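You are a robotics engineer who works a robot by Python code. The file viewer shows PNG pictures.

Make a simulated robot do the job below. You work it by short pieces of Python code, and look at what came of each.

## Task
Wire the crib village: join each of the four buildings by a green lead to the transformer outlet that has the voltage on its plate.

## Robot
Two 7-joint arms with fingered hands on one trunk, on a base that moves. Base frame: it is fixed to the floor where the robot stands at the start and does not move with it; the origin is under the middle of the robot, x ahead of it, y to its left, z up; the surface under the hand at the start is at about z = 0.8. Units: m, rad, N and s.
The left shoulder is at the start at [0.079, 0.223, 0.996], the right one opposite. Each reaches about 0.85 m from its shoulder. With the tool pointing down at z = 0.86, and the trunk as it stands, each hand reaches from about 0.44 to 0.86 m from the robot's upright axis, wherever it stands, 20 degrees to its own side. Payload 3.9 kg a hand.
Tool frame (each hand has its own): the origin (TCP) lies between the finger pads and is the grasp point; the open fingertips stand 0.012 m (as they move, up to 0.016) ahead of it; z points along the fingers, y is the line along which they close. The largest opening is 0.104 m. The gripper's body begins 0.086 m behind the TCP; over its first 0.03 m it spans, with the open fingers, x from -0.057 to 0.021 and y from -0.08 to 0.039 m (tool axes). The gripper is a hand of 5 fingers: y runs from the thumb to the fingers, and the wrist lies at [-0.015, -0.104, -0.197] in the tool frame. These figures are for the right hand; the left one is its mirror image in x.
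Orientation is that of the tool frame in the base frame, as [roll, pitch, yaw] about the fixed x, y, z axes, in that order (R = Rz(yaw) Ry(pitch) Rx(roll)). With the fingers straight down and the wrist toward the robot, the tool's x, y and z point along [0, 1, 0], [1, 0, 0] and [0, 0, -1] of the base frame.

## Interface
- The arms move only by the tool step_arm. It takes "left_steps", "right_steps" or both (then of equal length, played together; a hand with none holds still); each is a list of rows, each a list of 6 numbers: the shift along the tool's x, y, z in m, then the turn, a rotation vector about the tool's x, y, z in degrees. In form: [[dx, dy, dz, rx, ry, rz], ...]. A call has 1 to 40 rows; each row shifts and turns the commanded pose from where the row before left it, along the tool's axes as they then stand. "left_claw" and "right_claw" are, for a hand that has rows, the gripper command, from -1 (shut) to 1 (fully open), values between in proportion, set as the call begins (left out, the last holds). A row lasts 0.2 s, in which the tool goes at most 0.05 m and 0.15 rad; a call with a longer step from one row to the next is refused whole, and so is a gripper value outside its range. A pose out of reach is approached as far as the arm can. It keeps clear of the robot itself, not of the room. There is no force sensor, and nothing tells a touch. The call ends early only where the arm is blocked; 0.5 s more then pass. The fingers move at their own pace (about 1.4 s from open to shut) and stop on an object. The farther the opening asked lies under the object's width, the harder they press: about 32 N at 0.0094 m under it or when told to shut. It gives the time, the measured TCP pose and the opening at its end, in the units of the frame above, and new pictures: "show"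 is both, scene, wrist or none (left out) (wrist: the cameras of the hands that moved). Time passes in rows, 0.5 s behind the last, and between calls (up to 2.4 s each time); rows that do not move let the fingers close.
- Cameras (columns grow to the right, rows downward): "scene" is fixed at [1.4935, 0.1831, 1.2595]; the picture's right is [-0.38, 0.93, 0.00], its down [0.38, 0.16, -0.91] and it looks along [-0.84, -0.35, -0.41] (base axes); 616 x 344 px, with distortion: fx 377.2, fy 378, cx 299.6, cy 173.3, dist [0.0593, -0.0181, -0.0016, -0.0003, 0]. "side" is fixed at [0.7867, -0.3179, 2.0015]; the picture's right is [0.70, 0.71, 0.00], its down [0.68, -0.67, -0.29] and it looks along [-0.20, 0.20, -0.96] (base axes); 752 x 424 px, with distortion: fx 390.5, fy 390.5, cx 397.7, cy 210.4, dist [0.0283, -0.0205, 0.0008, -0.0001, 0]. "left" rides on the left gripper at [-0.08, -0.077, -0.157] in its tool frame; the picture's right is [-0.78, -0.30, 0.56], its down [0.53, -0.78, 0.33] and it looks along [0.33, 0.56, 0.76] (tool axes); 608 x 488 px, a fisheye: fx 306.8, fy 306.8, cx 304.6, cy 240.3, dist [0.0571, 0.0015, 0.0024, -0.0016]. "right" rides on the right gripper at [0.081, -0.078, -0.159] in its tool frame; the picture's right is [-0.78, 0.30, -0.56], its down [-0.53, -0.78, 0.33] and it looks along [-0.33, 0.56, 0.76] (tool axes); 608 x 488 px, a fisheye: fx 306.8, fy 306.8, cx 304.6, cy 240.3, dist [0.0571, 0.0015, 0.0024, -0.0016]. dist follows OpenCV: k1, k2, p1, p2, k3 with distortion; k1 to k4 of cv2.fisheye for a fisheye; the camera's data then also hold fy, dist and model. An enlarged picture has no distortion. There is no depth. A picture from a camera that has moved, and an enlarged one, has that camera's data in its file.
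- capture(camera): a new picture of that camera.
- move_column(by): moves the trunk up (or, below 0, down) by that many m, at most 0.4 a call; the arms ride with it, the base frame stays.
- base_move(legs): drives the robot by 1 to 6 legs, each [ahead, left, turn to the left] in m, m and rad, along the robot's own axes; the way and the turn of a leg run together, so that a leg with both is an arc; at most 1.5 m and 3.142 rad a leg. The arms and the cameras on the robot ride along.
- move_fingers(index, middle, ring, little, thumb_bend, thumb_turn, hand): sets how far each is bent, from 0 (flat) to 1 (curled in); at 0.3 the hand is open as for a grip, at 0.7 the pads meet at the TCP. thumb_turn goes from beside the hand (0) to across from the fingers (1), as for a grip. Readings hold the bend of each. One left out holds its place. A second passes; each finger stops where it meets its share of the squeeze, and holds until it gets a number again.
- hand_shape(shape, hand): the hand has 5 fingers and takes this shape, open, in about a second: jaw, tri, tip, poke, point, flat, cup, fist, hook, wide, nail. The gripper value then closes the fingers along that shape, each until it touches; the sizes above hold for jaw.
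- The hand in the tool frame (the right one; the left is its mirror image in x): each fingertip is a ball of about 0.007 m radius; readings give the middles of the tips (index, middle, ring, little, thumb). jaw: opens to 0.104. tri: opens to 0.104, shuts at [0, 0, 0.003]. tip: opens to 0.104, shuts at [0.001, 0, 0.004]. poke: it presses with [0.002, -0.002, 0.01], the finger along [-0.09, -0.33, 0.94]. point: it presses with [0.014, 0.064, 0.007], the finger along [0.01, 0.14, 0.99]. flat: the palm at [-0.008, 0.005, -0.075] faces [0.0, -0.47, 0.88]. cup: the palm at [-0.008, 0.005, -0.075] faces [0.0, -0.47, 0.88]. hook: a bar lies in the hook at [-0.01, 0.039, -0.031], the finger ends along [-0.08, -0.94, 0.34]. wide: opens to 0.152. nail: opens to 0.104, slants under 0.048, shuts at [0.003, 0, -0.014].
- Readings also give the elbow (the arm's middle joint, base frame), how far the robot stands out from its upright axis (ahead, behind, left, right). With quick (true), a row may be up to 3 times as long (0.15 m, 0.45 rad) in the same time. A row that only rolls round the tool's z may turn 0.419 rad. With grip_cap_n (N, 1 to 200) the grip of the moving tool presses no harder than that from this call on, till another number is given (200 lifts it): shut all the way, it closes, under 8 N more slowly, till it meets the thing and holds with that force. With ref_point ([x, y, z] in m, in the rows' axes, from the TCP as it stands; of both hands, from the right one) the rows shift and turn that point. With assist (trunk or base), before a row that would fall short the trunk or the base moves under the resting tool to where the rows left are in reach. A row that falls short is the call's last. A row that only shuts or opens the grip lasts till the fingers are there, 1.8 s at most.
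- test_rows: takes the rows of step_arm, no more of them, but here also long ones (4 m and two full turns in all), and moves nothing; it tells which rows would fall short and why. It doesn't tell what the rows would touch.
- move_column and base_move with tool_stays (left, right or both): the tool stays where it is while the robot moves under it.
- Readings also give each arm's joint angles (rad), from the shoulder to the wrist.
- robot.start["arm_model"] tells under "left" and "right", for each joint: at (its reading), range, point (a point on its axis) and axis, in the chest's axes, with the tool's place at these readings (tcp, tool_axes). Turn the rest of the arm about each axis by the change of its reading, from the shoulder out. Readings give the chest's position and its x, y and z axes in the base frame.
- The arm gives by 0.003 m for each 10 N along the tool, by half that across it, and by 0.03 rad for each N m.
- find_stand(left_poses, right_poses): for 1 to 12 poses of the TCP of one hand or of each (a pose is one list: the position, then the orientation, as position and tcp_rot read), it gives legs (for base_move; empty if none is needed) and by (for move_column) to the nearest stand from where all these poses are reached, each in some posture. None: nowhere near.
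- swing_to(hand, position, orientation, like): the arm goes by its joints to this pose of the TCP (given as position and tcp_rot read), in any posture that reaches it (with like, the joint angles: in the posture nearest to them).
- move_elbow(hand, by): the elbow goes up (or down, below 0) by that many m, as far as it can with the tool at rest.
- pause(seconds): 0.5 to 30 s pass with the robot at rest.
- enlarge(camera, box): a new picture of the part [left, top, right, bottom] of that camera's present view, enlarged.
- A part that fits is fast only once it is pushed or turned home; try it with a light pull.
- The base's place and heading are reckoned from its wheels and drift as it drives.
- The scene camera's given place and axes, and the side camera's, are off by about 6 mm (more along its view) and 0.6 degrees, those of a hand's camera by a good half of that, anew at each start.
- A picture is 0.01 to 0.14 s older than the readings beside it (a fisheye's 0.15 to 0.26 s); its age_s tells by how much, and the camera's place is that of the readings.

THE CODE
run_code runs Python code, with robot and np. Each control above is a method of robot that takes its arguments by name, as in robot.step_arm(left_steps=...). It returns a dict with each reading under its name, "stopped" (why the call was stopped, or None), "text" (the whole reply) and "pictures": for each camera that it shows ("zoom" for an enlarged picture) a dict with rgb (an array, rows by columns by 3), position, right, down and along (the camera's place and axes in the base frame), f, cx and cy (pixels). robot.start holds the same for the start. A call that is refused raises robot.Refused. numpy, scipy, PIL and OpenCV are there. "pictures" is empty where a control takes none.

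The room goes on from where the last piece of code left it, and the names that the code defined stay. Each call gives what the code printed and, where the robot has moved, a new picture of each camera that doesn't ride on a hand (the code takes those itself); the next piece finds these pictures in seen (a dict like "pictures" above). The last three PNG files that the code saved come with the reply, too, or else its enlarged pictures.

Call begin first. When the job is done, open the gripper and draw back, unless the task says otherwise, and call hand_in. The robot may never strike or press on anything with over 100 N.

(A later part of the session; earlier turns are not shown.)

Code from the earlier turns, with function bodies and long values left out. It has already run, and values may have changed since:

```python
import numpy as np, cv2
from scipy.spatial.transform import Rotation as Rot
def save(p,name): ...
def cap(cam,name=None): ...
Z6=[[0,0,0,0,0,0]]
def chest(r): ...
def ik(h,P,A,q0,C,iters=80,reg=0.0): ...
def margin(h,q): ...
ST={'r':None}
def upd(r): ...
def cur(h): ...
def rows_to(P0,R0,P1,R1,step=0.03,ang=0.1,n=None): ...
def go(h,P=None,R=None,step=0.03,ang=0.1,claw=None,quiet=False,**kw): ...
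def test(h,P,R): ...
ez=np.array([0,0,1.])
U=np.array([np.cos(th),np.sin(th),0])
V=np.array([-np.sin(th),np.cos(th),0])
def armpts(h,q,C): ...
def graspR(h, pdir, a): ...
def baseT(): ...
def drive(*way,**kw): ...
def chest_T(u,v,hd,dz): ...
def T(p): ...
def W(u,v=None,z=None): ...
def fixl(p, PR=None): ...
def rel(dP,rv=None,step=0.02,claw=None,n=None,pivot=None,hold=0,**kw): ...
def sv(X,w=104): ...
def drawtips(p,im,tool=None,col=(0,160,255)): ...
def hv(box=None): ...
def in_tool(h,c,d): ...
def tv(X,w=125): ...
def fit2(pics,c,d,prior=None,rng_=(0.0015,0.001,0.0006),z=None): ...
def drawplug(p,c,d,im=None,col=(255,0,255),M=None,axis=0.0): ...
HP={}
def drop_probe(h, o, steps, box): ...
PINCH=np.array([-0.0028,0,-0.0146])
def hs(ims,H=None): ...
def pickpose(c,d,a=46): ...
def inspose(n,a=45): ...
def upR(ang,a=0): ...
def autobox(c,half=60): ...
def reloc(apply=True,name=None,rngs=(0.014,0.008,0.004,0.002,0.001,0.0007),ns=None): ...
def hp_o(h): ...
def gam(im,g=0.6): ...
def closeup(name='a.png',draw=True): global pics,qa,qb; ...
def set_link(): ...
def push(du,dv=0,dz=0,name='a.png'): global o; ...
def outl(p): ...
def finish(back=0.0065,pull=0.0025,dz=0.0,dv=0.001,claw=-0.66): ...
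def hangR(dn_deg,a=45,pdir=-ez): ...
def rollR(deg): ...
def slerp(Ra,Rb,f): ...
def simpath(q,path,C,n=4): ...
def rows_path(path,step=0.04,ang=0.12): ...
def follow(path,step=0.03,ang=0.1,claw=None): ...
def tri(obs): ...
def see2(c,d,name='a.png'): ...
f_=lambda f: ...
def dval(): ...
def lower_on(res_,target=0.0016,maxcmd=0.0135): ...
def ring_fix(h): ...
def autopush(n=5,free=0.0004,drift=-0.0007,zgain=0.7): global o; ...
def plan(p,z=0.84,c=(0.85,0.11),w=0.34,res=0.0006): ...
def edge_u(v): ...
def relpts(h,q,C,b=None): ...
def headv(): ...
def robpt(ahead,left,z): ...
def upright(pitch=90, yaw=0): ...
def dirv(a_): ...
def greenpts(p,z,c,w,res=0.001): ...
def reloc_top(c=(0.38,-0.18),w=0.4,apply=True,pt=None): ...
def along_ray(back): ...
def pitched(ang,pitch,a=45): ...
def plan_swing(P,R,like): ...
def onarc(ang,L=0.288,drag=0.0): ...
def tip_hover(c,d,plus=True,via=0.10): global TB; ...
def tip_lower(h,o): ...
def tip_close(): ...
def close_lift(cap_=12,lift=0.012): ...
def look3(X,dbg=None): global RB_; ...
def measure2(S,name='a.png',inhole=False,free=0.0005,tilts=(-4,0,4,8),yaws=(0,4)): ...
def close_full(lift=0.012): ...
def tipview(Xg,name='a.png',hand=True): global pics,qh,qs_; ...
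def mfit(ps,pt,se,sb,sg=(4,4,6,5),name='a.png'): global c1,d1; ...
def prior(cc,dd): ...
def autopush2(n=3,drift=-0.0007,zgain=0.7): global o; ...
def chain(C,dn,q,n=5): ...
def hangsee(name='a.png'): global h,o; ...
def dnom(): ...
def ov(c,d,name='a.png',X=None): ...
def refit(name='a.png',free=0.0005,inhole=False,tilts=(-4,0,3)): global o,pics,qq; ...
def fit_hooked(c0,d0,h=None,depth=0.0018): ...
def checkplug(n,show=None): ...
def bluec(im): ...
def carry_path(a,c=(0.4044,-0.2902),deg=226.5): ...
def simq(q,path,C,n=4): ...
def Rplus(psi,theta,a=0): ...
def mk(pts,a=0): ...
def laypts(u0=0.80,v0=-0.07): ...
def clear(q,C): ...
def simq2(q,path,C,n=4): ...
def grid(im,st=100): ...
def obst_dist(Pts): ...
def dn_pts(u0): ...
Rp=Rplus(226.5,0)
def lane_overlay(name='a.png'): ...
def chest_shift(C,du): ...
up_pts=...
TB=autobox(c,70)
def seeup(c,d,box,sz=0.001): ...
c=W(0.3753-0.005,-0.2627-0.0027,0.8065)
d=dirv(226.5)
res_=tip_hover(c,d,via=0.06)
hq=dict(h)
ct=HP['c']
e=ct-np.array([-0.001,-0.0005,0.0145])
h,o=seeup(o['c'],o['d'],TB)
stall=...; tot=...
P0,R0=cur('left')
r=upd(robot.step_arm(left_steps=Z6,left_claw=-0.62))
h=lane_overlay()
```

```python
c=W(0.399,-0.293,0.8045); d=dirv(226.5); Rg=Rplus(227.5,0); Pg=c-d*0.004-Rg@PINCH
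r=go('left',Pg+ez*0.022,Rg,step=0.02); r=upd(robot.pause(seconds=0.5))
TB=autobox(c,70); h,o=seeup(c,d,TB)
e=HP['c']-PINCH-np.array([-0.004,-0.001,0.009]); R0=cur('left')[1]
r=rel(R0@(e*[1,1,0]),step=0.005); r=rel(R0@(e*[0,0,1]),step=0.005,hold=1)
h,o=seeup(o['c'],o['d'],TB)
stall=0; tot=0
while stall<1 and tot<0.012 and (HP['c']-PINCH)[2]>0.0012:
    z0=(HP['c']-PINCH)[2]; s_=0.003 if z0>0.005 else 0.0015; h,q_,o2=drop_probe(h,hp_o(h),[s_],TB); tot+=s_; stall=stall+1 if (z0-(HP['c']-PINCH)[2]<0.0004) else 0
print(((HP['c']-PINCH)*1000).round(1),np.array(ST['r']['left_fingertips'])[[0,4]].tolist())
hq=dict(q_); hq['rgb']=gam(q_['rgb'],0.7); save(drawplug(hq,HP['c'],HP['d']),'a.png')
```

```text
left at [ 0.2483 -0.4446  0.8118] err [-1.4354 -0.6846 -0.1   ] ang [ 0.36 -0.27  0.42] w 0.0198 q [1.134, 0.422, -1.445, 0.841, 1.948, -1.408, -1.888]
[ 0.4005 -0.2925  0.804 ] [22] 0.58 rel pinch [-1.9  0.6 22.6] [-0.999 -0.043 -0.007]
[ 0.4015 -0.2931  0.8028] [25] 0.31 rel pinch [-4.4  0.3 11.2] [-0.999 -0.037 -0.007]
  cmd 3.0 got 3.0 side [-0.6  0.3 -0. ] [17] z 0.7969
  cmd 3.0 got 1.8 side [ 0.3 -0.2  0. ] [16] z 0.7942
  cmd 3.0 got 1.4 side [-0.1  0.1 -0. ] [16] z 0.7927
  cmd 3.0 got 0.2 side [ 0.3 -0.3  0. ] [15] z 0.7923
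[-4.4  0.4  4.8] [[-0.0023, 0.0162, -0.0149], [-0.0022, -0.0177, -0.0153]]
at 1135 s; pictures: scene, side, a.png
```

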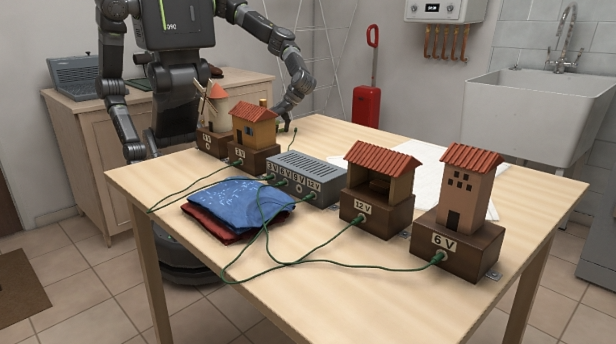

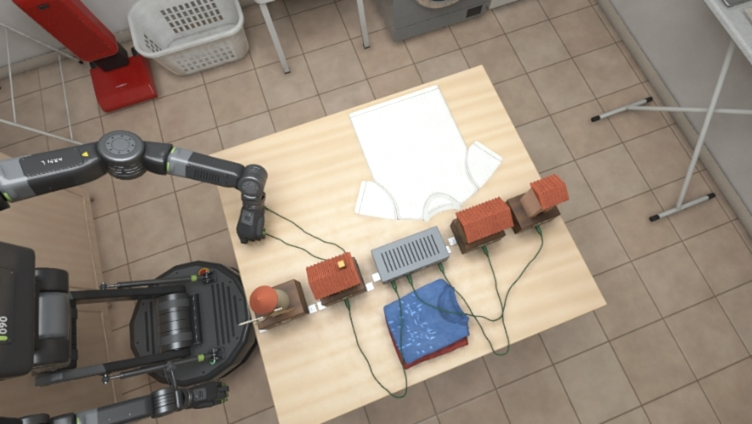

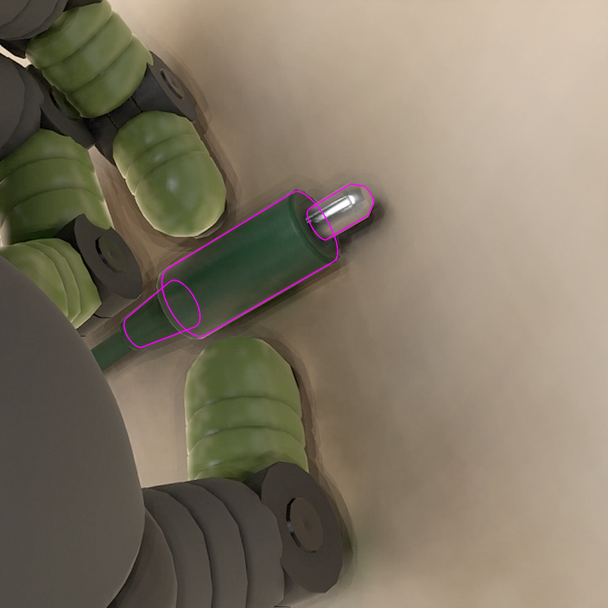

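```python
r=rel(ez*0.002,step=0.002)
r=upd(robot.step_arm(left_steps=Z6,left_claw=-1,grip_cap_n=5)); r=upd(robot.pause(seconds=0.6)); print(r['left_grip_width'],np.array(r['left_fingertips'])[[0,4]].tolist())
r=upd(robot.step_arm(left_steps=Z6,left_claw=-1,grip_cap_n=12))
r=rel(ez*0.016,step=0.008,hold=1); print(r['left_grip_width'],np.array(r['left_fingertips'])[[0,4]].tolist())
def inhand_up(name='a.png',tilts=(-20,-10,0,10,20)):
    h=hv(TB); Pt,Rt=h['tool']; ft=np.array(ST['r']['left_fingertips'])[[0,4]]; m=ft.mean(0); best=None
    for tl in tilts:
      for dz in (0,0.002,-0.002):
        Ry=Rot.from_rotvec([0,np.radians(tl),0]).as_matrix(); pv=HP['c']-HP['d']*0.004; ct=pv+Ry@(HP['c']-pv)+[0,0,dz]; ct[1]=m[1]; c0,d0=Pt+Rt@ct,Rt@Ry@HP['d']
        k=fit2([h],c0,d0,prior=lambda cc,dd:np.r_[(cc-c0)/0.003,(dd-d0)/0.08,(Rt[:,1]@(cc-Pt)-m[1])/0.0005,(Rt[:,1]@dd)/0.05],rng_=(0.002,0.0012,0.0006))
        if best is None or k['n'][0]-8*k['med']>best['n'][0]-8*best['med']: best=k
    HP['c'],HP['d']=in_tool(h,best['c'],best['d']); d_=HP['d']; n=np.array([-d_[2],0,d_[0]])*-1; e=HP['c']-m
    print('n',best['n'],'c',(HP['c']*1000).round(1),d_.round(2),'off %.1f along %.1f'%(e@n*1000,e@d_*1000),'sep %.1f'%(np.linalg.norm(ft[0]-ft[1])*1000),'w',ST['r']['left_grip_width'])
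    hq=dict(h); hq['rgb']=gam(h['rgb'],0.7); im=drawtips(hq,drawplug(hq,best['c'],best['d']))
    if name: save(im,name)
    return im
HP['c']=np.array([-0.0085,-0.001,-0.0125]); HP['d']=np.array([-1.0,0,0]); im=inhand_up()
```

```text
0.01 [[-0.0034, 0.0097, -0.0144], [-0.0026, -0.0132, -0.0166]]
0.0063 [[-0.0041, 0.009, -0.014], [-0.0024, -0.0117, -0.0155]]
n [21] c [-7.7 -0.9 -9.1] [-1.   -0.03  0.04] off 5.5 along 4.7 sep 20.8 w 0.0063
at 1139 s; pictures: scene, side, a.png
```

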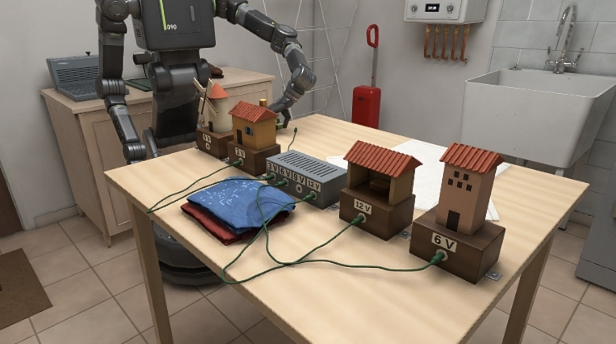

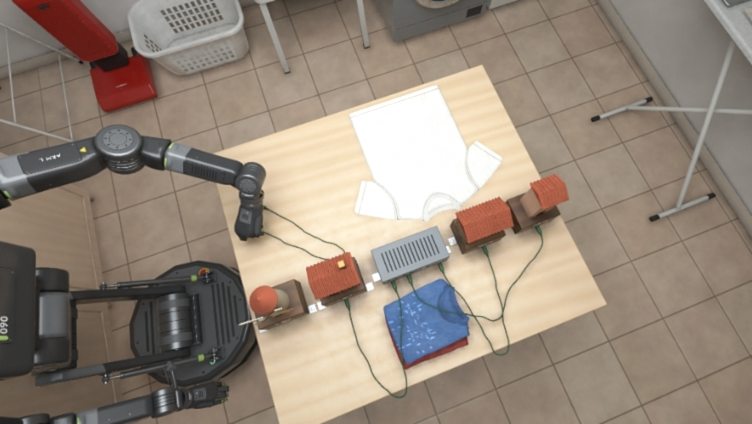

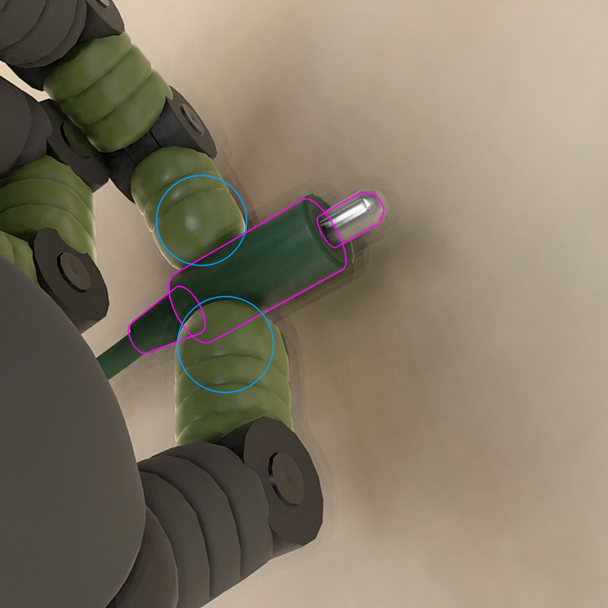

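```python
HP['c']=np.array([-0.0092,-0.0025,-0.0124])
pth=mk(up_pts)[1:]
rows,ends=rows_path(pth,0.03,0.13); t_=robot.test_rows(left_steps=rows)['text']; print(len(rows),t_)
if t_.startswith('every'):
    r=upd(robot.step_arm(left_steps=rows,left_claw=-1,grip_cap_n=18)); print(r['stopped'],T(cur('left')[0]),r['left_joint angles'],r['left_grip_width'],T(np.array(r['left_elbow'])))
    hq=hv(TB); hq['rgb']=gam(hq['rgb'],0.7)
    save(hs([drawtips(hq,drawplug(hq,hq['tool'][0]+hq['tool'][1]@HP['c'],hq['tool'][1]@HP['d'])),tv(W(0.5,-0.18,0.9),220),sv(W(0.45,-0.18,1.0),220)],420),'a.png')
```

```text
22 every row is in reach
left fingertips at the last pose, as now bent (base frame): [[0.258, -0.313, 1.179], [0.213, -0.306, 1.193], [0.199, -0.303, 1.182], [0.189, -0.3, 1.174], [0.249, -0.332, 1.179]]
None [ 0.3722 -0.1727  1.1692] [1.62, 1.023, -1.552, 1.531, 1.943, -0.534, 0.819] 0.0059 [ 0.0276 -0.5291  1.2466]
at 1145 s; pictures: scene, side, a.png
```

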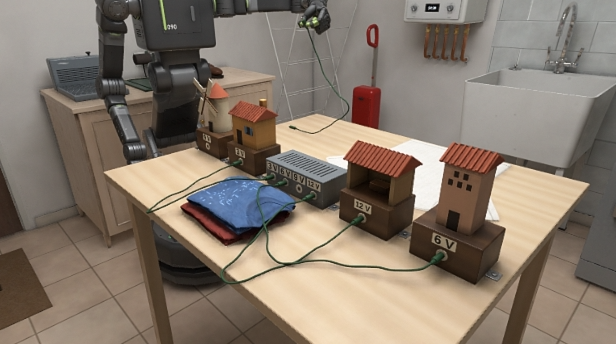

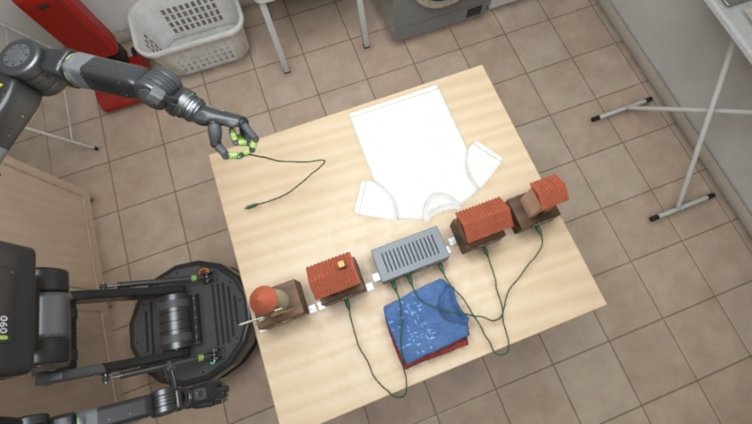

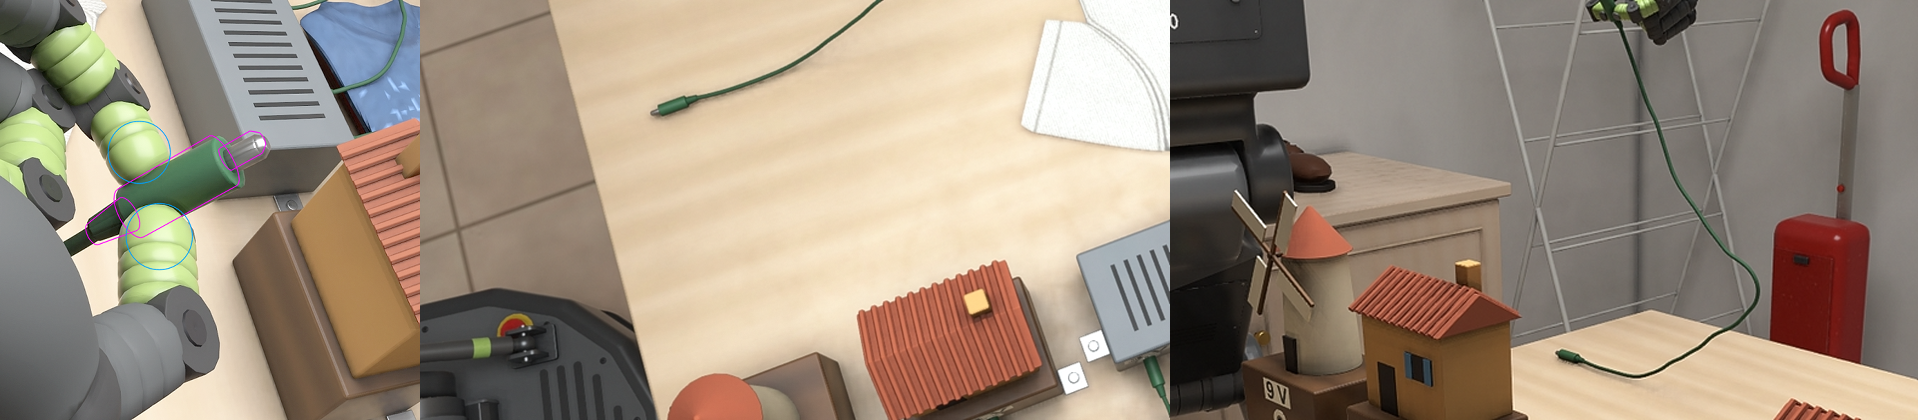

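```python
b=baseT(); r=drive((b[0]+0.30,b[1]-0.003)); print(r['stopped'],T(cur('left')[0]+cur('left')[1]@PINCH),r['left_grip_width'])
def lookgap(name='a.png'):
    hq=hv(TB); hq['rgb']=gam(hq['rgb'],0.7)
    save(hs([drawplug(hq,hq['tool'][0]+hq['tool'][1]@HP['c'],hq['tool'][1]@HP['d']),tv(W(0.6,-0.18,0.9),240),sv(W(0.62,-0.18,1.0),220)],420),name)
lookgap()
```

```text
base [ 0.7847 -0.8021 81.9562] [0.649, 0.334, 0.558, 0.339]
None [ 0.6612 -0.178   1.1796] 0.0055
at 1149 s; pictures: scene, side, a.png
```

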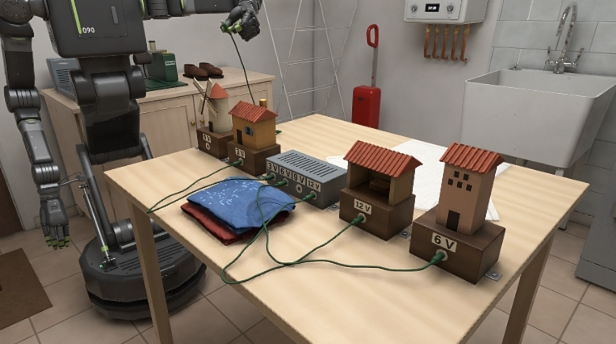

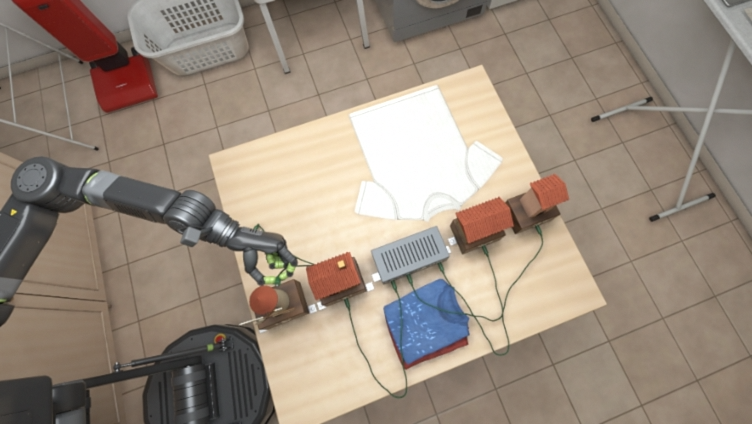

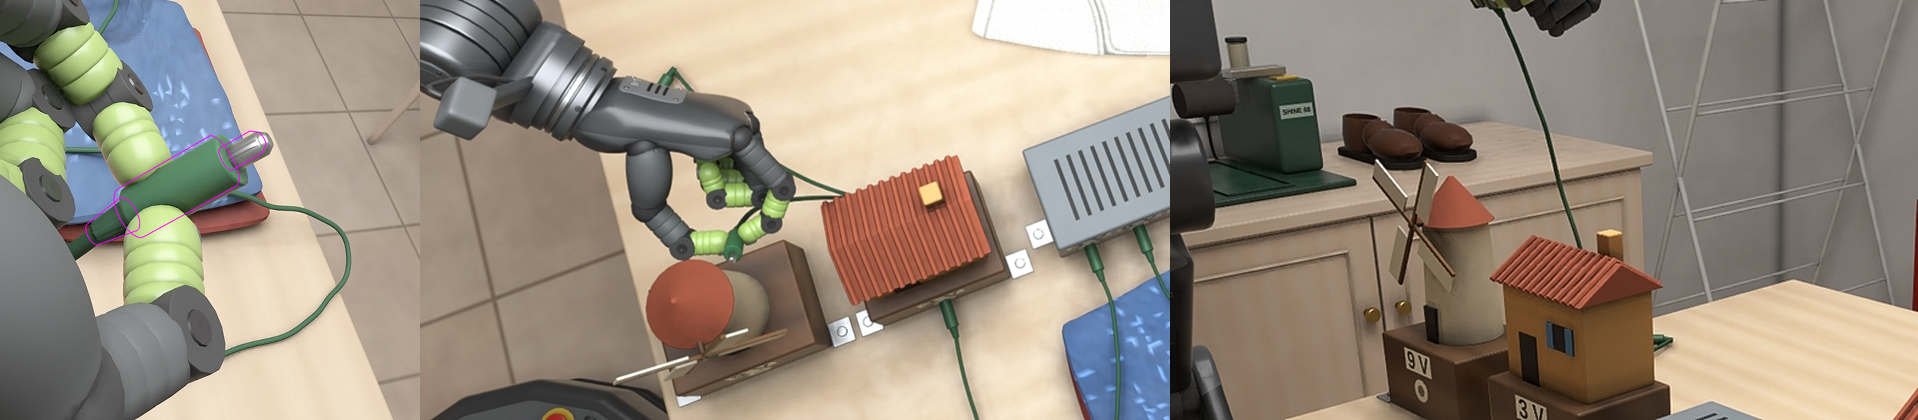

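```python
r=rel(-V*0.022,step=0.022)
b=baseT(); r=drive((b[0]+0.15,b[1])); print(r['stopped'],T(cur('left')[0]+cur('left')[1]@PINCH),r['left_grip_width'])
lookgap()
```

```text
base [ 0.942  -0.8033 81.727 ] [0.627, 0.334, 0.569, 0.339]
None [ 0.8099 -0.2001  1.1806] 0.0055
at 1152 s; pictures: scene, side, a.png
```

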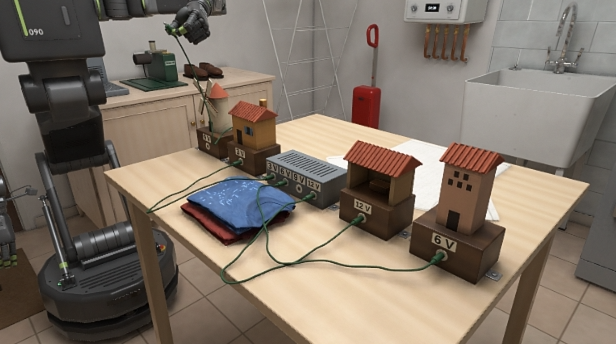

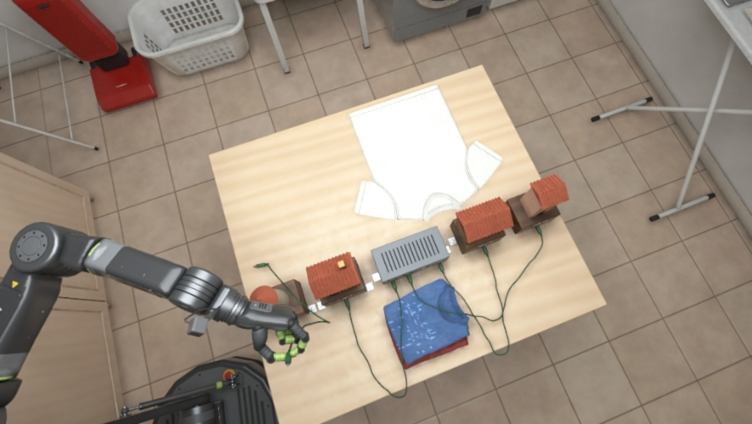

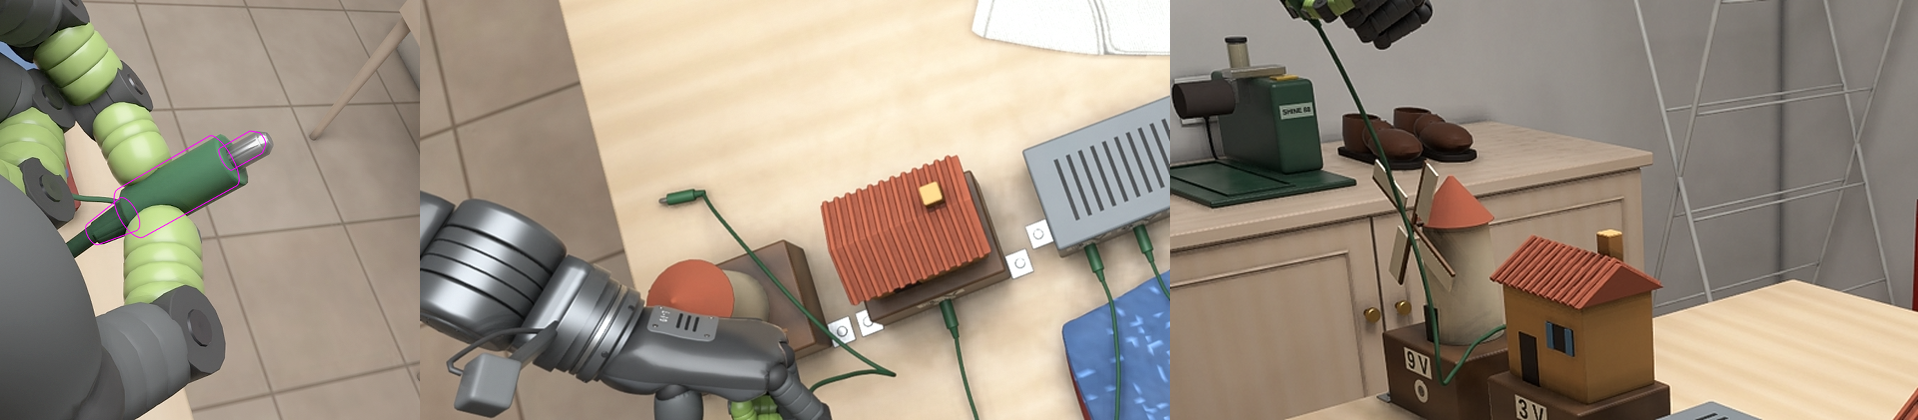

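```python
q0=np.array(ST['r']['left_joint angles']); b=baseT(); Pn,Rn=cur('left'); C0=chest(ST['r']); Cm=chest_T(b[0],b[1],b[2],0.226); print((C0[0]-Cm[0]).round(3))
start=[((0.81,-0.2,1.18),360,58),((0.90,-0.19,1.13),345,55)]
def lay(psi_end): return [((0.90,-0.19,1.13),345,55),((0.95,-0.20,1.0),315,38),((0.96,-0.24,0.89),285,18),((0.93,-0.27,0.84),(285+psi_end)/2,6),((0.90,-0.275,0.806),psi_end,0)]
m1,e1,q1,c1_=simq2(q0,mk(start),C0,3); print(m1,c1_,q1[-1].round(2))
Ps,Rs=W(*mk(start)[1][0]),mk(start)[1][1]
for bt in ((1.15,-0.75,90),(1.22,-0.70,105),(1.27,-0.62,115),(1.3,-0.56,125),(1.33,-0.5,135)):
    q=q1[-1]; mm=9; em=0; cc=9
    for f in np.linspace(0,1,9)[1:]:
        x=np.array(b)+(np.array(bt)-b)*f; C=chest_T(*x,0.226); q,e=ik('left',Ps,Rs,q,C,40); mm=min(mm,margin('left',q).min()); em=max(em,e); cc=min(cc,clear(q,C))
    for pe in (240,215):
        ms,es,q2_,cl=simq2(q,mk(lay(pe)),C,3); print(bt,pe,'drive m %.2f e %.3f c %.2f'%(mm,em,cc),'| lay',ms.round(2),es.max().round(3),cl.round(2),q2_[-1].round(2),T(armpts('left',q2_[-1],C)[1]).round(2))
```

```text
[-0.007  0.    -0.001]
[0.7863] [0.0875] [ 1.48  0.8  -1.47  1.39  2.08 -0.6   0.51]
(1.15, -0.75, 90) 240 drive m 0.51 e 0.000 c 0.10 | lay [0.53 0.67 0.75 0.59] 0.0 [0.04 0.03 0.02 0.01] [ 1.07  0.57 -1.42  0.83  1.97 -1.42 -2.  ] [ 0.76 -0.48  1.1 ]
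(1.15, -0.75, 90) 215 drive m 0.51 e 0.000 c 0.10 | lay [0.53 0.67 0.6  0.37] 0.0 [0.04 0.03 0.03 0.03] [ 1.13  0.41 -1.5   0.61  1.88 -1.64 -2.39] [ 0.81 -0.46  1.11]
(1.22, -0.7, 105) 240 drive m 0.49 e 0.000 c 0.10 | lay [0.52 0.56 0.6  0.44] 0.0 [0.05 0.04 0.04 0.04] [ 1.13  0.31 -1.48  0.54  1.93 -1.56 -2.23] [ 0.84 -0.49  1.1 ]
(1.22, -0.7, 105) 215 drive m 0.49 e 0.000 c 0.10 | lay [0.52 0.56 0.47 0.09] 0.002 [0.05 0.04 0.06 0.05] [ 1.17  0.05 -1.59  0.13  1.82 -1.76 -2.74] [ 0.92 -0.45  1.11]
(1.27, -0.62, 115) 240 drive m 0.46 e 0.000 c 0.10 | lay [0.51 0.52 0.56 0.42] 0.0 [0.05 0.04 0.05 0.04] [ 1.12  0.36 -1.5   0.72  1.88 -1.58 -2.24] [ 0.85 -0.49  1.1 ]
(1.27, -0.62, 115) 215 drive m 0.46 e 0.000 c 0.10 | lay [0.51 0.52 0.44 0.28] 0.0 [0.05 0.04 0.06 0.05] [ 1.16  0.23 -1.6   0.6   1.77 -1.73 -2.61] [ 0.88 -0.46  1.11]
(1.3, -0.56, 125) 240 drive m 0.45 e 0.000 c 0.10 | lay [0.44 0.44 0.5  0.38] 0.0 [0.05 0.04 0.05 0.04] [ 1.14  0.29 -1.54  0.71  1.84 -1.63 -2.33] [ 0.88 -0.48  1.1 ]
(1.3, -0.56, 125) 215 drive m 0.45 e 0.000 c 0.10 | lay [0.44 0.44 0.39 0.26] 0.0 [0.05 0.04 0.06 0.05] [ 1.17  0.18 -1.64  0.64  1.73 -1.75 -2.67] [ 0.9  -0.45  1.11]
(1.33, -0.5, 135) 240 drive m 0.44 e 0.000 c 0.10 | lay [0.34 0.35 0.43 0.32] 0.0 [0.05 0.04 0.05 0.04] [ 1.15  0.19 -1.58  0.63  1.81 -1.68 -2.46] [ 0.92 -0.47  1.1 ]
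(1.33, -0.5, 135) 215 drive m 0.44 e 0.000 c 0.10 | lay [0.34 0.35 0.34 0.22] 0.0 [0.05 0.04 0.06 0.05] [ 1.18  0.1  -1.69  0.61  1.69 -1.77 -2.79] [ 0.94 -0.44  1.11]
at 1152 s; pictures: none, as the robot has not moved
```

```python
ok=follow(mk(start)[1:],step=0.035,ang=0.12)
r=drive((1.17,-0.77),(1.27,-0.62),(115,),tool_stays='left'); print(r['stopped'],T(cur('left')[0]+cur('left')[1]@PINCH),r['left_grip_width'],r['left_joint angles'],T(np.array(r['left_elbow'])))
hq=hv(TB); hq['rgb']=gam(hq['rgb'],0.7)
save(hs([drawplug(hq,hq['tool'][0]+hq['tool'][1]@HP['c'],hq['tool'][1]@HP['d']),tv(W(0.75,-0.2,0.85),240),sv(W(0.8,-0.2,0.95),220)],420),'a.png')
rows,ends=rows_path(mk(lay(225))[1:],0.03,0.13); print(robot.test_rows(left_steps=rows)['text'])
```

```text
(np.float64(0.91), np.float64(-0.1927), np.float64(1.1193)) err 1.1 [1.464, 0.806, -1.443, 1.403, 2.047, -0.613, 0.532] elbow [ 0.53 -0.49  1.21] w 0.0055
base [  1.2677  -0.6137 115.1304] [0.624, 0.334, 0.491, 0.339]
None [ 0.9011 -0.1899  1.1283] 0.006 [1.4, 0.698, -1.265, 1.061, 2.393, -1.281, -0.133] [ 0.7726 -0.5469  1.194 ]
every row is in reach
left fingertips at the last pose, as now bent (base frame): [[0.716, -0.627, 0.806], [0.723, -0.613, 0.851], [0.738, -0.605, 0.857], [0.749, -0.599, 0.862], [0.71, -0.608, 0.807]]
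at 1167 s; pictures: scene, side, a.png
```

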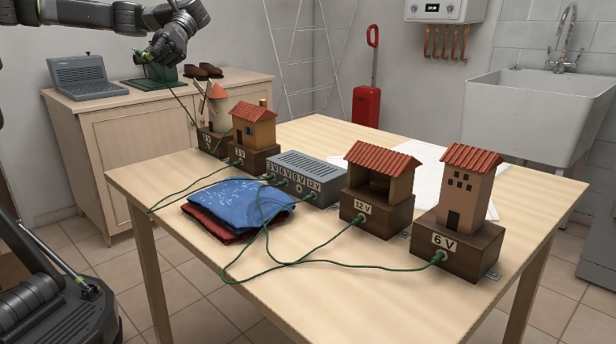

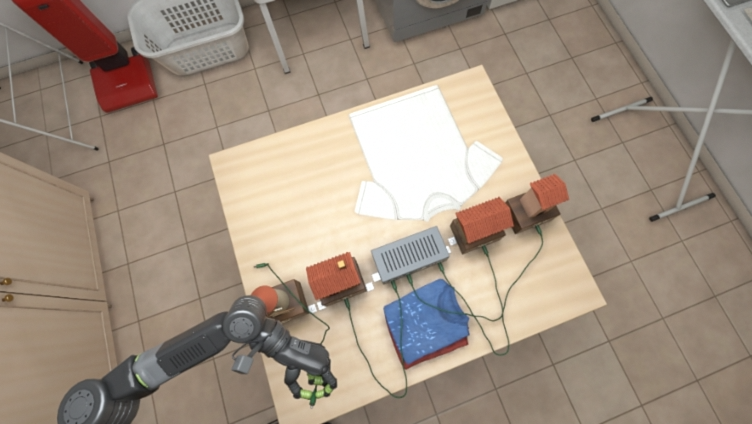

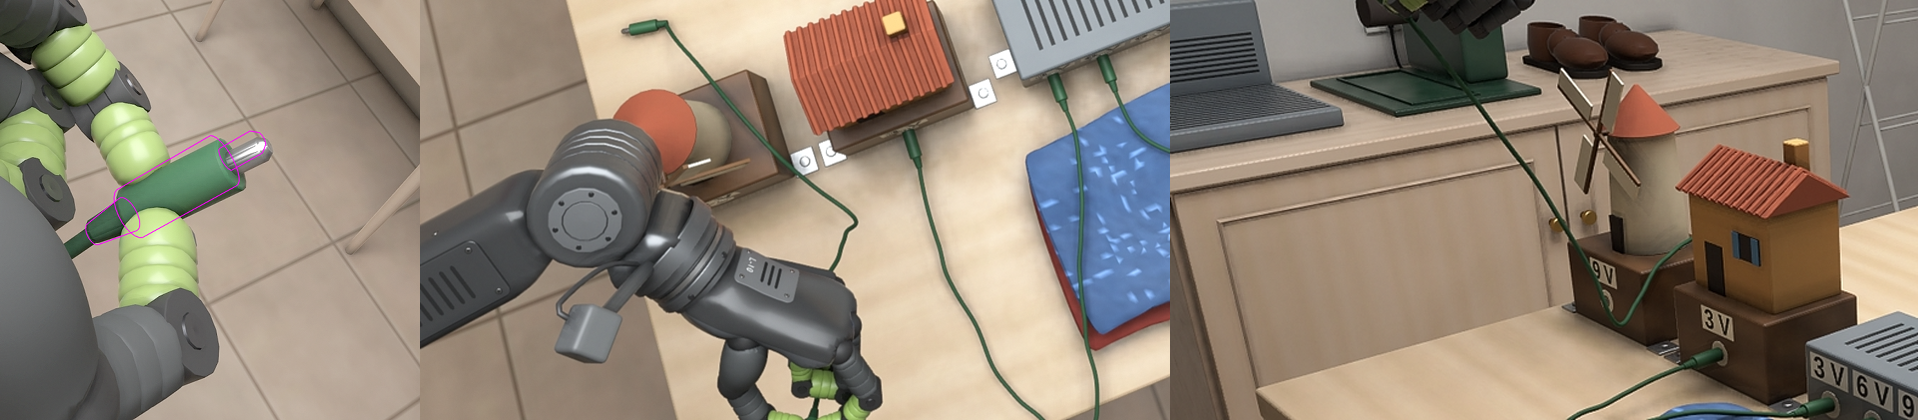

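```python
pts=lay(225); pts[3]=((0.93,-0.262,0.85),255,8); pts[4]=((0.895,-0.268,0.835),225,2)
rows,ends=rows_path(mk(pts)[1:],0.025,0.12); r=upd(robot.step_arm(left_steps=rows)); print(r['stopped'],T(cur('left')[0]+cur('left')[1]@PINCH),r['left_grip_width'],r['left_joint angles'],T(np.array(r['left_elbow'])))
hq=fixl(cap('left'))
save(hs([hq,tv(W(0.8,-0.2,0.85),220),sv(W(0.85,-0.2,0.88),200)],400),'a.png')
```

```text
None [ 0.8952 -0.2685  0.8363] 0.0059 [1.192, 0.283, -1.515, 0.661, 1.787, -1.756, -2.409] [ 0.8681 -0.4622  1.1196]
at 1173 s; pictures: scene, side, a.png
```

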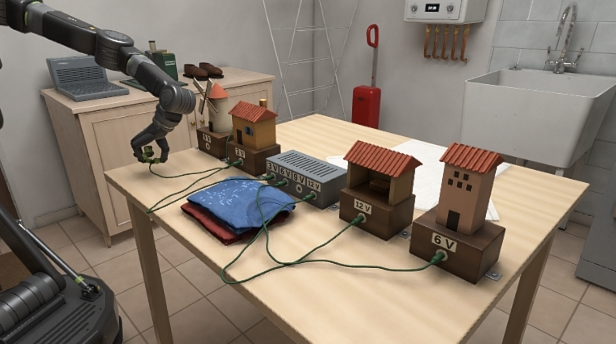

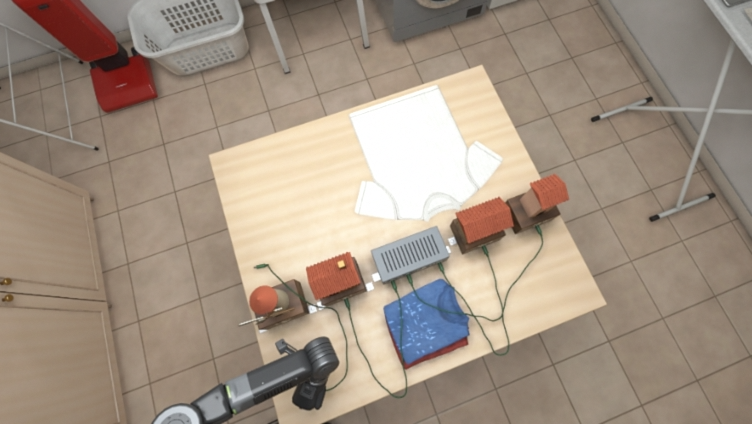

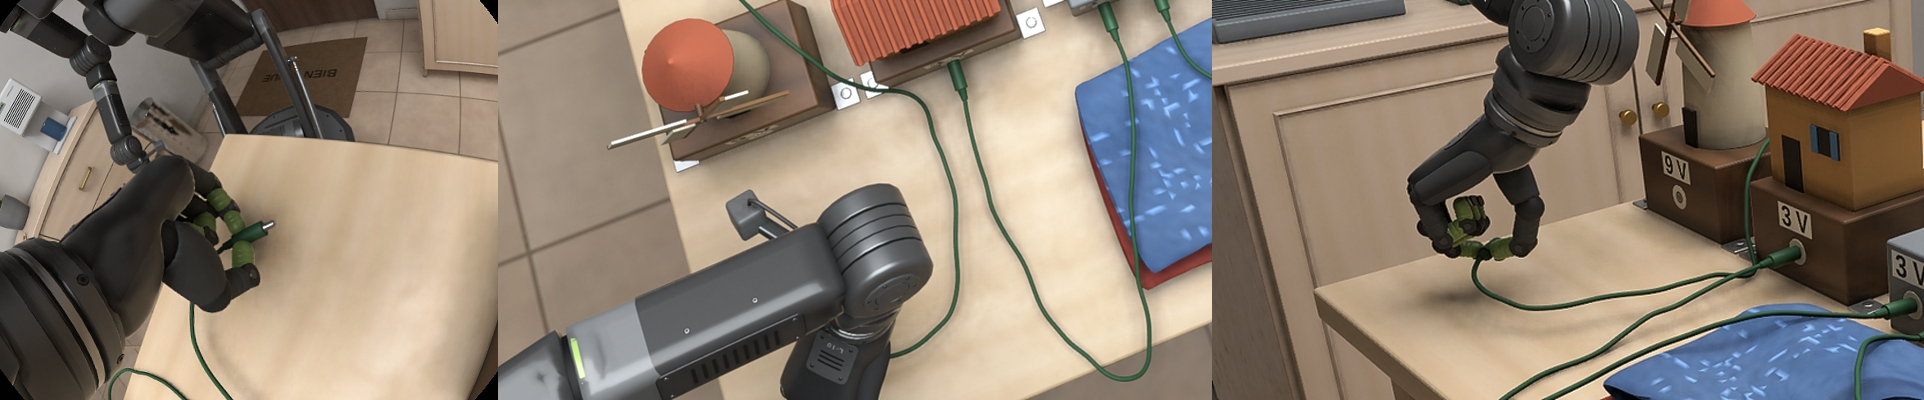

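```python
r=rel(-U*0.022-ez*0.02,step=0.008,hold=1); r=rel(-ez*0.005,step=0.003,hold=1); print(T(cur('left')[0]+cur('left')[1]@PINCH),r['left_joint angles'])
p1=sv(W(0.87,-0.265,0.82),60)
r=upd(robot.step_arm(left_steps=Z6,left_claw=-0.6)); r=upd(robot.pause(seconds=1.5))
p2=sv(W(0.87,-0.265,0.82),60); hq=hv(TB)
save(hs([p1,p2,hq],400),'a.png')
```

```text
[ 0.8738 -0.2677  0.8105] [1.169, 0.178, -1.524, 0.372, 1.751, -1.761, -2.601]
at 1178 s; pictures: scene, side, a.png
```

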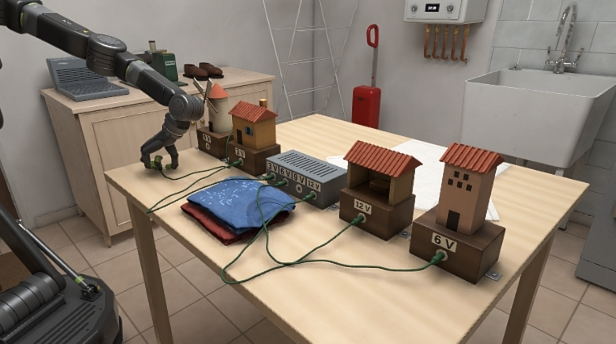

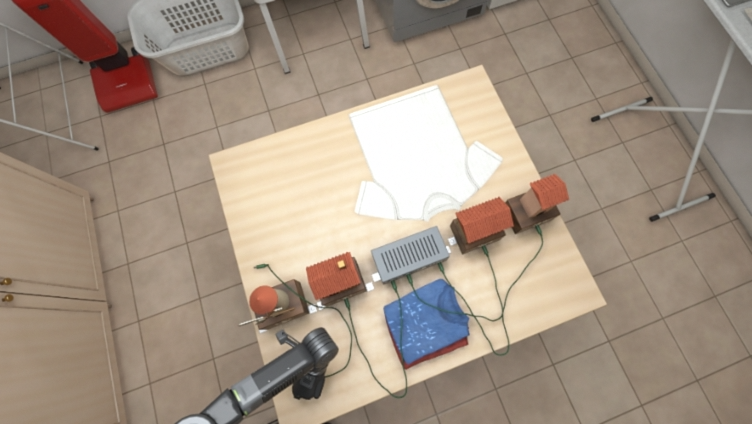

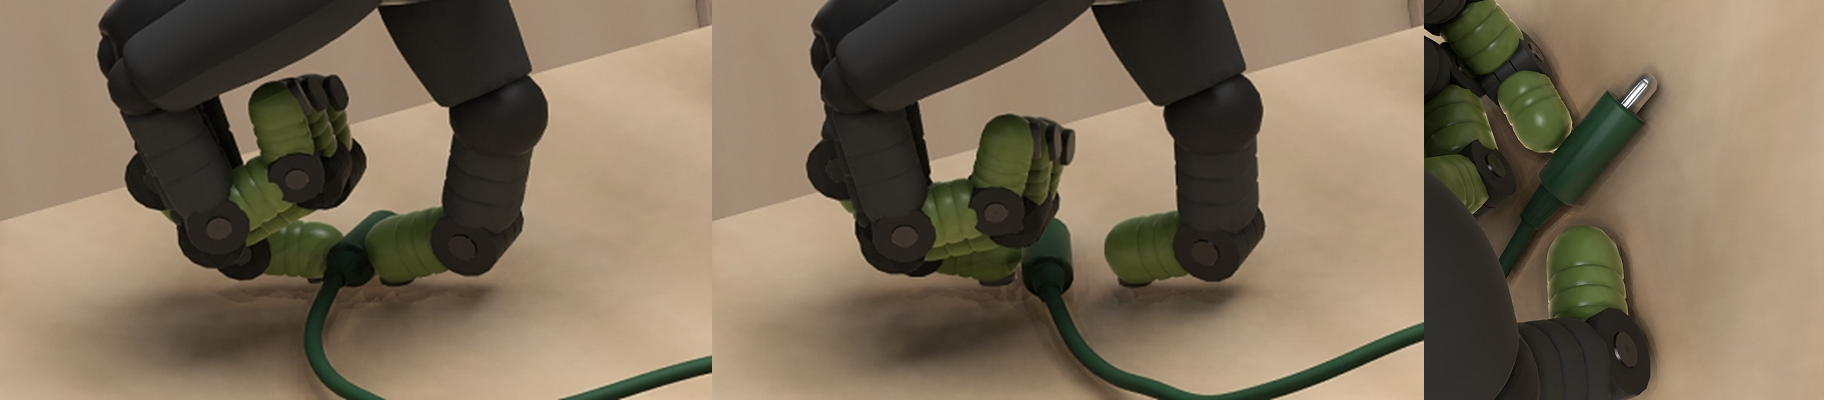

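```python
r=rel(ez*0.015,step=0.003); r=rel(ez*0.02,step=0.01); r=upd(robot.pause(seconds=1.5))
r=go('left',W(0.95,-0.28,1.02),upR(100,0)); print(r['left_joint angles'])
pt=tv(W(0.8,-0.2,0.81),200)
save(hs([plan(pt,0.806,(0.8,-0.19),0.44,0.0008),sv(W(0.85,-0.2,0.85),200)],550),'a.png')
```

```text
left at [ 0.7589 -0.6437  1.0212] err [ 0.0647 -1.3265  1.2   ] ang [ 0.27  0.15 -0.22] w 0.0213 q [1.381, 0.787, -1.339, 1.6, 1.995, -1.346, -1.087]
[1.381, 0.787, -1.339, 1.6, 1.995, -1.346, -1.087]
at 1184 s; pictures: scene, side, a.png
```

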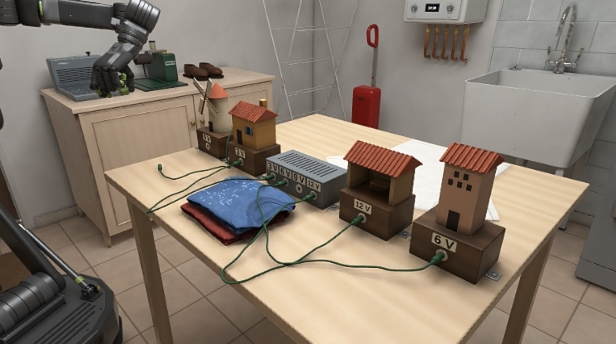

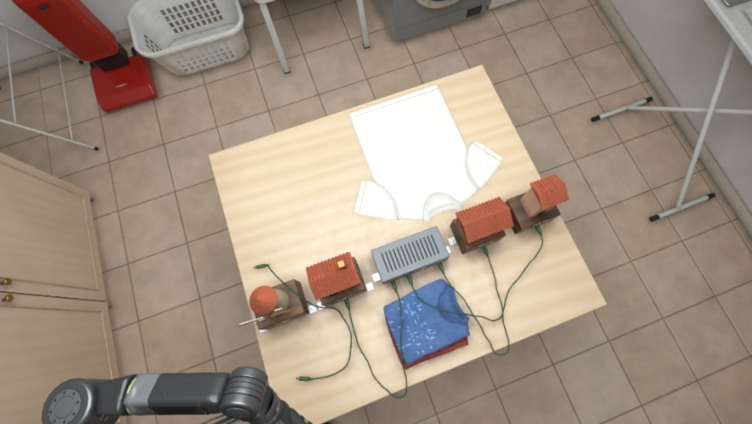

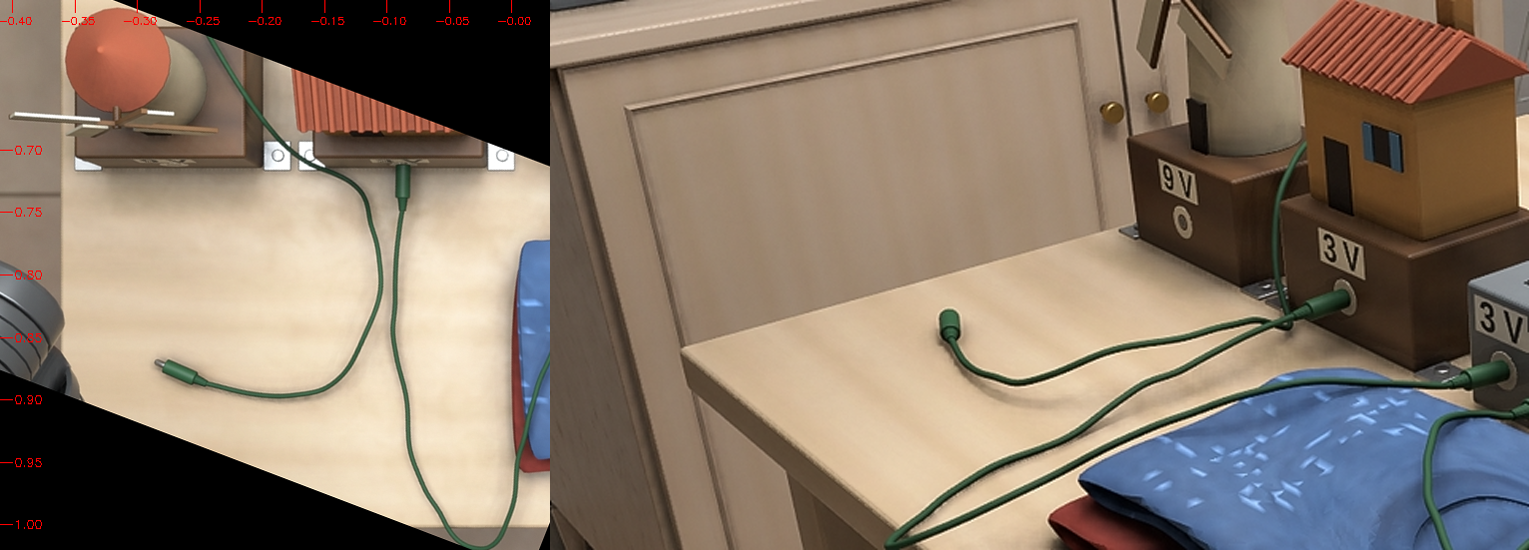

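```python
cP=W(0.878,-0.265,0.8083); Pp,Rp_=pickpose(cP,dirv(247)); Pi,Ri=inspose('mill')
for bt in ((1.385,-0.2,180),(1.385,-0.1,180),(1.385,0.0,180),(1.385,0.0,195),(1.385,0.1,195),(1.385,-0.1,195)):
  for dz in (0.06,0.12):
    C=chest_T(*bt,dz); q,e=ik('left',Pi,Ri,np.array([1.45,0.8,-1.2,1.7,1.3,-0.8,-0.9]),C,80)
    pth=[(tuple(T(Pi)),Ri),(tuple(T(Pi+U*0.06+ez*0.01)),Ri),(tuple(T(Pp+ez*0.03)),Rp_),(tuple(T(Pp)),Rp_)]
    ms,es,qq_,cl=simq2(q,pth,C,4); print(bt,dz,q.round(2),'%.2f'%margin('left',q).min(),ms.round(2),es.max().round(3),qq_[-1].round(2),T(armpts('left',qq_[-1],C)[1]).round(2))
```

```text
(1.385, -0.2, 180) 0.06 [ 1.37  0.59 -1.28  1.54  1.16 -0.67 -0.91] 0.97 [0.7  0.   0.02] 0.0 [ 0.93  0.16 -1.1   1.92 -0.25 -1.95  0.22] [ 1.09 -0.46  0.83]
(1.385, -0.2, 180) 0.12 [ 1.26  0.53 -1.36  1.37  1.22 -0.51 -1.04] 0.94 [0.85 0.17 0.18] 0.0 [ 0.84  0.2  -1.19  1.77 -0.24 -1.78  0.36] [ 1.12 -0.47  0.89]
(1.385, -0.1, 180) 0.06 [ 1.33  0.8  -1.22  1.54  1.46 -0.65 -1.24] 0.97 [0.69 0.09 0.1 ] 0.0 [ 1.08  0.55 -1.22  2.11  0.03 -1.86  0.42] [ 1.09 -0.48  0.88]
(1.385, -0.1, 180) 0.12 [ 1.21  0.73 -1.28  1.38  1.56 -0.53 -1.43] 1.13 [0.84 0.26 0.28] 0.0 [ 0.79  0.49 -1.12  1.96 -0.16 -1.68  0.34] [ 1.15 -0.46  0.9 ]
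(1.385, 0.0, 180) 0.06 [ 1.28  0.95 -1.13  1.45  1.78 -0.71 -1.63] 1.07 [0.79 0.27 0.28] 0.0 [ 1.05  0.88 -1.17  2.21  0.14 -1.63  0.43] [ 1.15 -0.47  0.92]
(1.385, 0.0, 180) 0.12 [ 1.14  0.85 -1.15  1.28  1.87 -0.65 -1.83] 0.99 [0.93 0.42 0.43] 0.0 [ 0.75  0.79 -1.05  2.05 -0.04 -1.49  0.37] [ 1.19 -0.45  0.94]
(1.385, 0.0, 195) 0.06 [ 1.39  0.49 -1.16  1.13  1.77 -0.82 -1.77] 0.89 [0.94 0.4  0.42] 0.0 [ 1.17  0.54 -1.27  1.99  0.14 -1.55  0.31] [ 1.18 -0.44  0.91]
(1.385, 0.0, 195) 0.12 [ 1.25  0.39 -1.15  0.9   1.86 -0.8  -2.  ] 0.79 [0.85 0.55 0.57] 0.0 [ 0.91  0.48 -1.17  1.83 -0.03 -1.39  0.24] [ 1.22 -0.42  0.92]
(1.385, 0.1, 195) 0.06 [ 1.4   0.54 -1.07  0.89  1.93 -1.   -2.07] 0.85 [0.94 0.5  0.51] 0.0 [ 1.16  0.8  -1.21  1.98  0.24 -1.31  0.24] [ 1.24 -0.4   0.93]
(1.385, 0.1, 195) 0.12 [ 1.3   0.39 -1.05  0.57  2.   -1.01 -2.33] 0.53 [0.7  0.65 0.66] 0.0 [ 0.9   0.71 -1.11  1.82  0.09 -1.17  0.19] [ 1.27 -0.37  0.95]
(1.385, -0.1, 195) 0.06 [ 1.41  0.37 -1.25  1.23  1.56 -0.71 -1.47] 0.77 [0.82 0.23 0.24] 0.0 [ 1.18  0.26 -1.33  1.89  0.05 -1.73  0.35] [ 1.13 -0.47  0.89]
(1.385, -0.1, 195) 0.12 [ 1.27  0.29 -1.27  1.02  1.69 -0.65 -1.71] 0.69 [0.74 0.4  0.41] 0.0 [ 0.92  0.23 -1.25  1.74 -0.13 -1.55  0.28] [ 1.18 -0.44  0.9 ]
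at 1184 s; pictures: none, as the robot has not moved
```

```python
r=rel(ez*0.08,step=0.04)
r=drive((1.38,-0.5),(184,),(1.375,0.0)); print(r['stopped'],T(cur('left')[0]),r['left_joint angles'])
r=upd(robot.move_column(by=-0.125)); print(T(cur('left')[0]),r['left_joint angles'],r['stands out'],r['chest position'])
R45=graspR('left',-U,45); print(test('left',W(0.87,-0.17,0.95),R45))
```

```text
base [  1.3675   0.0084 184.7448] [0.537, 0.334, 0.514, 0.338]
None [ 0.9437 -0.1794  1.0997] [1.51, 0.77, -1.285, 1.58, 2.07, -1.466, -1.007]
[ 0.9461 -0.1777  0.976 ] [1.255, 0.661, -0.742, 1.696, 1.819, -1.749, -0.822] [0.536, 0.405, 0.494, 0.338] [1.2556, -0.5376, 1.1112]
every row is in reach
left fingertips at the last pose, as now bent (base frame): [[0.743, -0.497, 0.956], [0.75, -0.523, 0.988], [0.742, -0.524, 1.005], [0.739, -0.523, 1.018], [0.729, -0.531, 0.958]]
at 1195 s; pictures: scene, side
```

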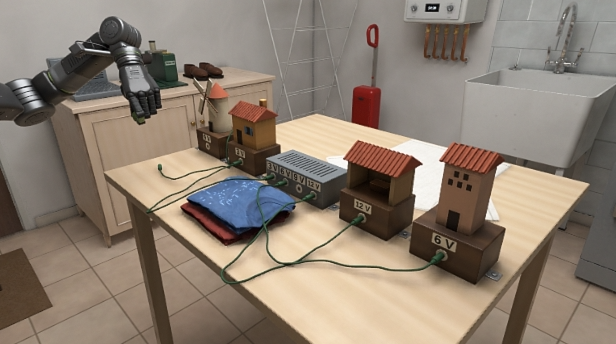

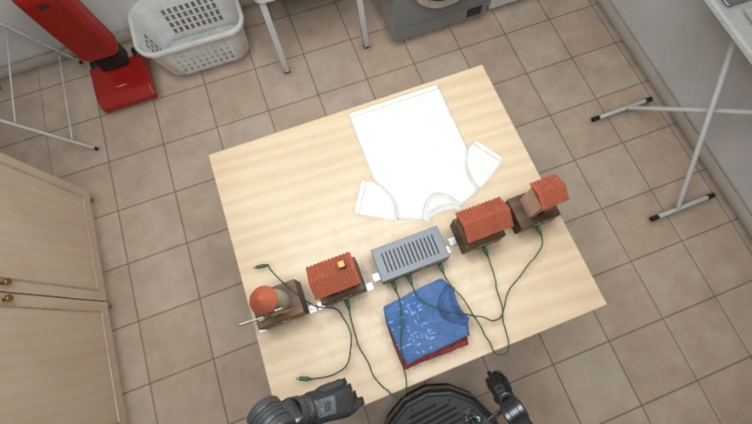

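```python
r=go('left',W(0.87,-0.17,0.94),R45); r=upd(robot.pause(seconds=0.5))
reloc_top(c=(0.86,-0.12),w=0.3)
x=reloc(name='a.png',rngs=(0.006,0.004,0.002,0.001,0.0007)); x=reloc(apply=False,rngs=(0.002,0.001,0.0007))
```

```text
left at [ 0.726  -0.5093  0.939 ] err [-0.1884  1.0349 -1.    ] ang [-0.09  0.26 -0.17] w 0.0213 q [0.895, 0.81, -0.648, 2.068, 1.204, -1.08, -1.007]
shift mm [ 24. -31.] rot 0.00 mean dist 3.09 305 3044
frame -22.14 [-0.0261  0.0128  0.    ] base [  1.3914  -0.0225 184.7448]
reg shift [-1.2 -1.8  3.2] rot [0.58 0.07 0.34] n [10] inl 10 med 0.33
frame -22.41 [-0.0213  0.0161  0.    ] base [  1.3884  -0.021  185.0141]
reg shift [-2.5  0.1  0.5] rot [-0.08  0.07 -0.04] n [6] inl 6 med 0.40
at 1198 s; pictures: scene, side, a.png
```

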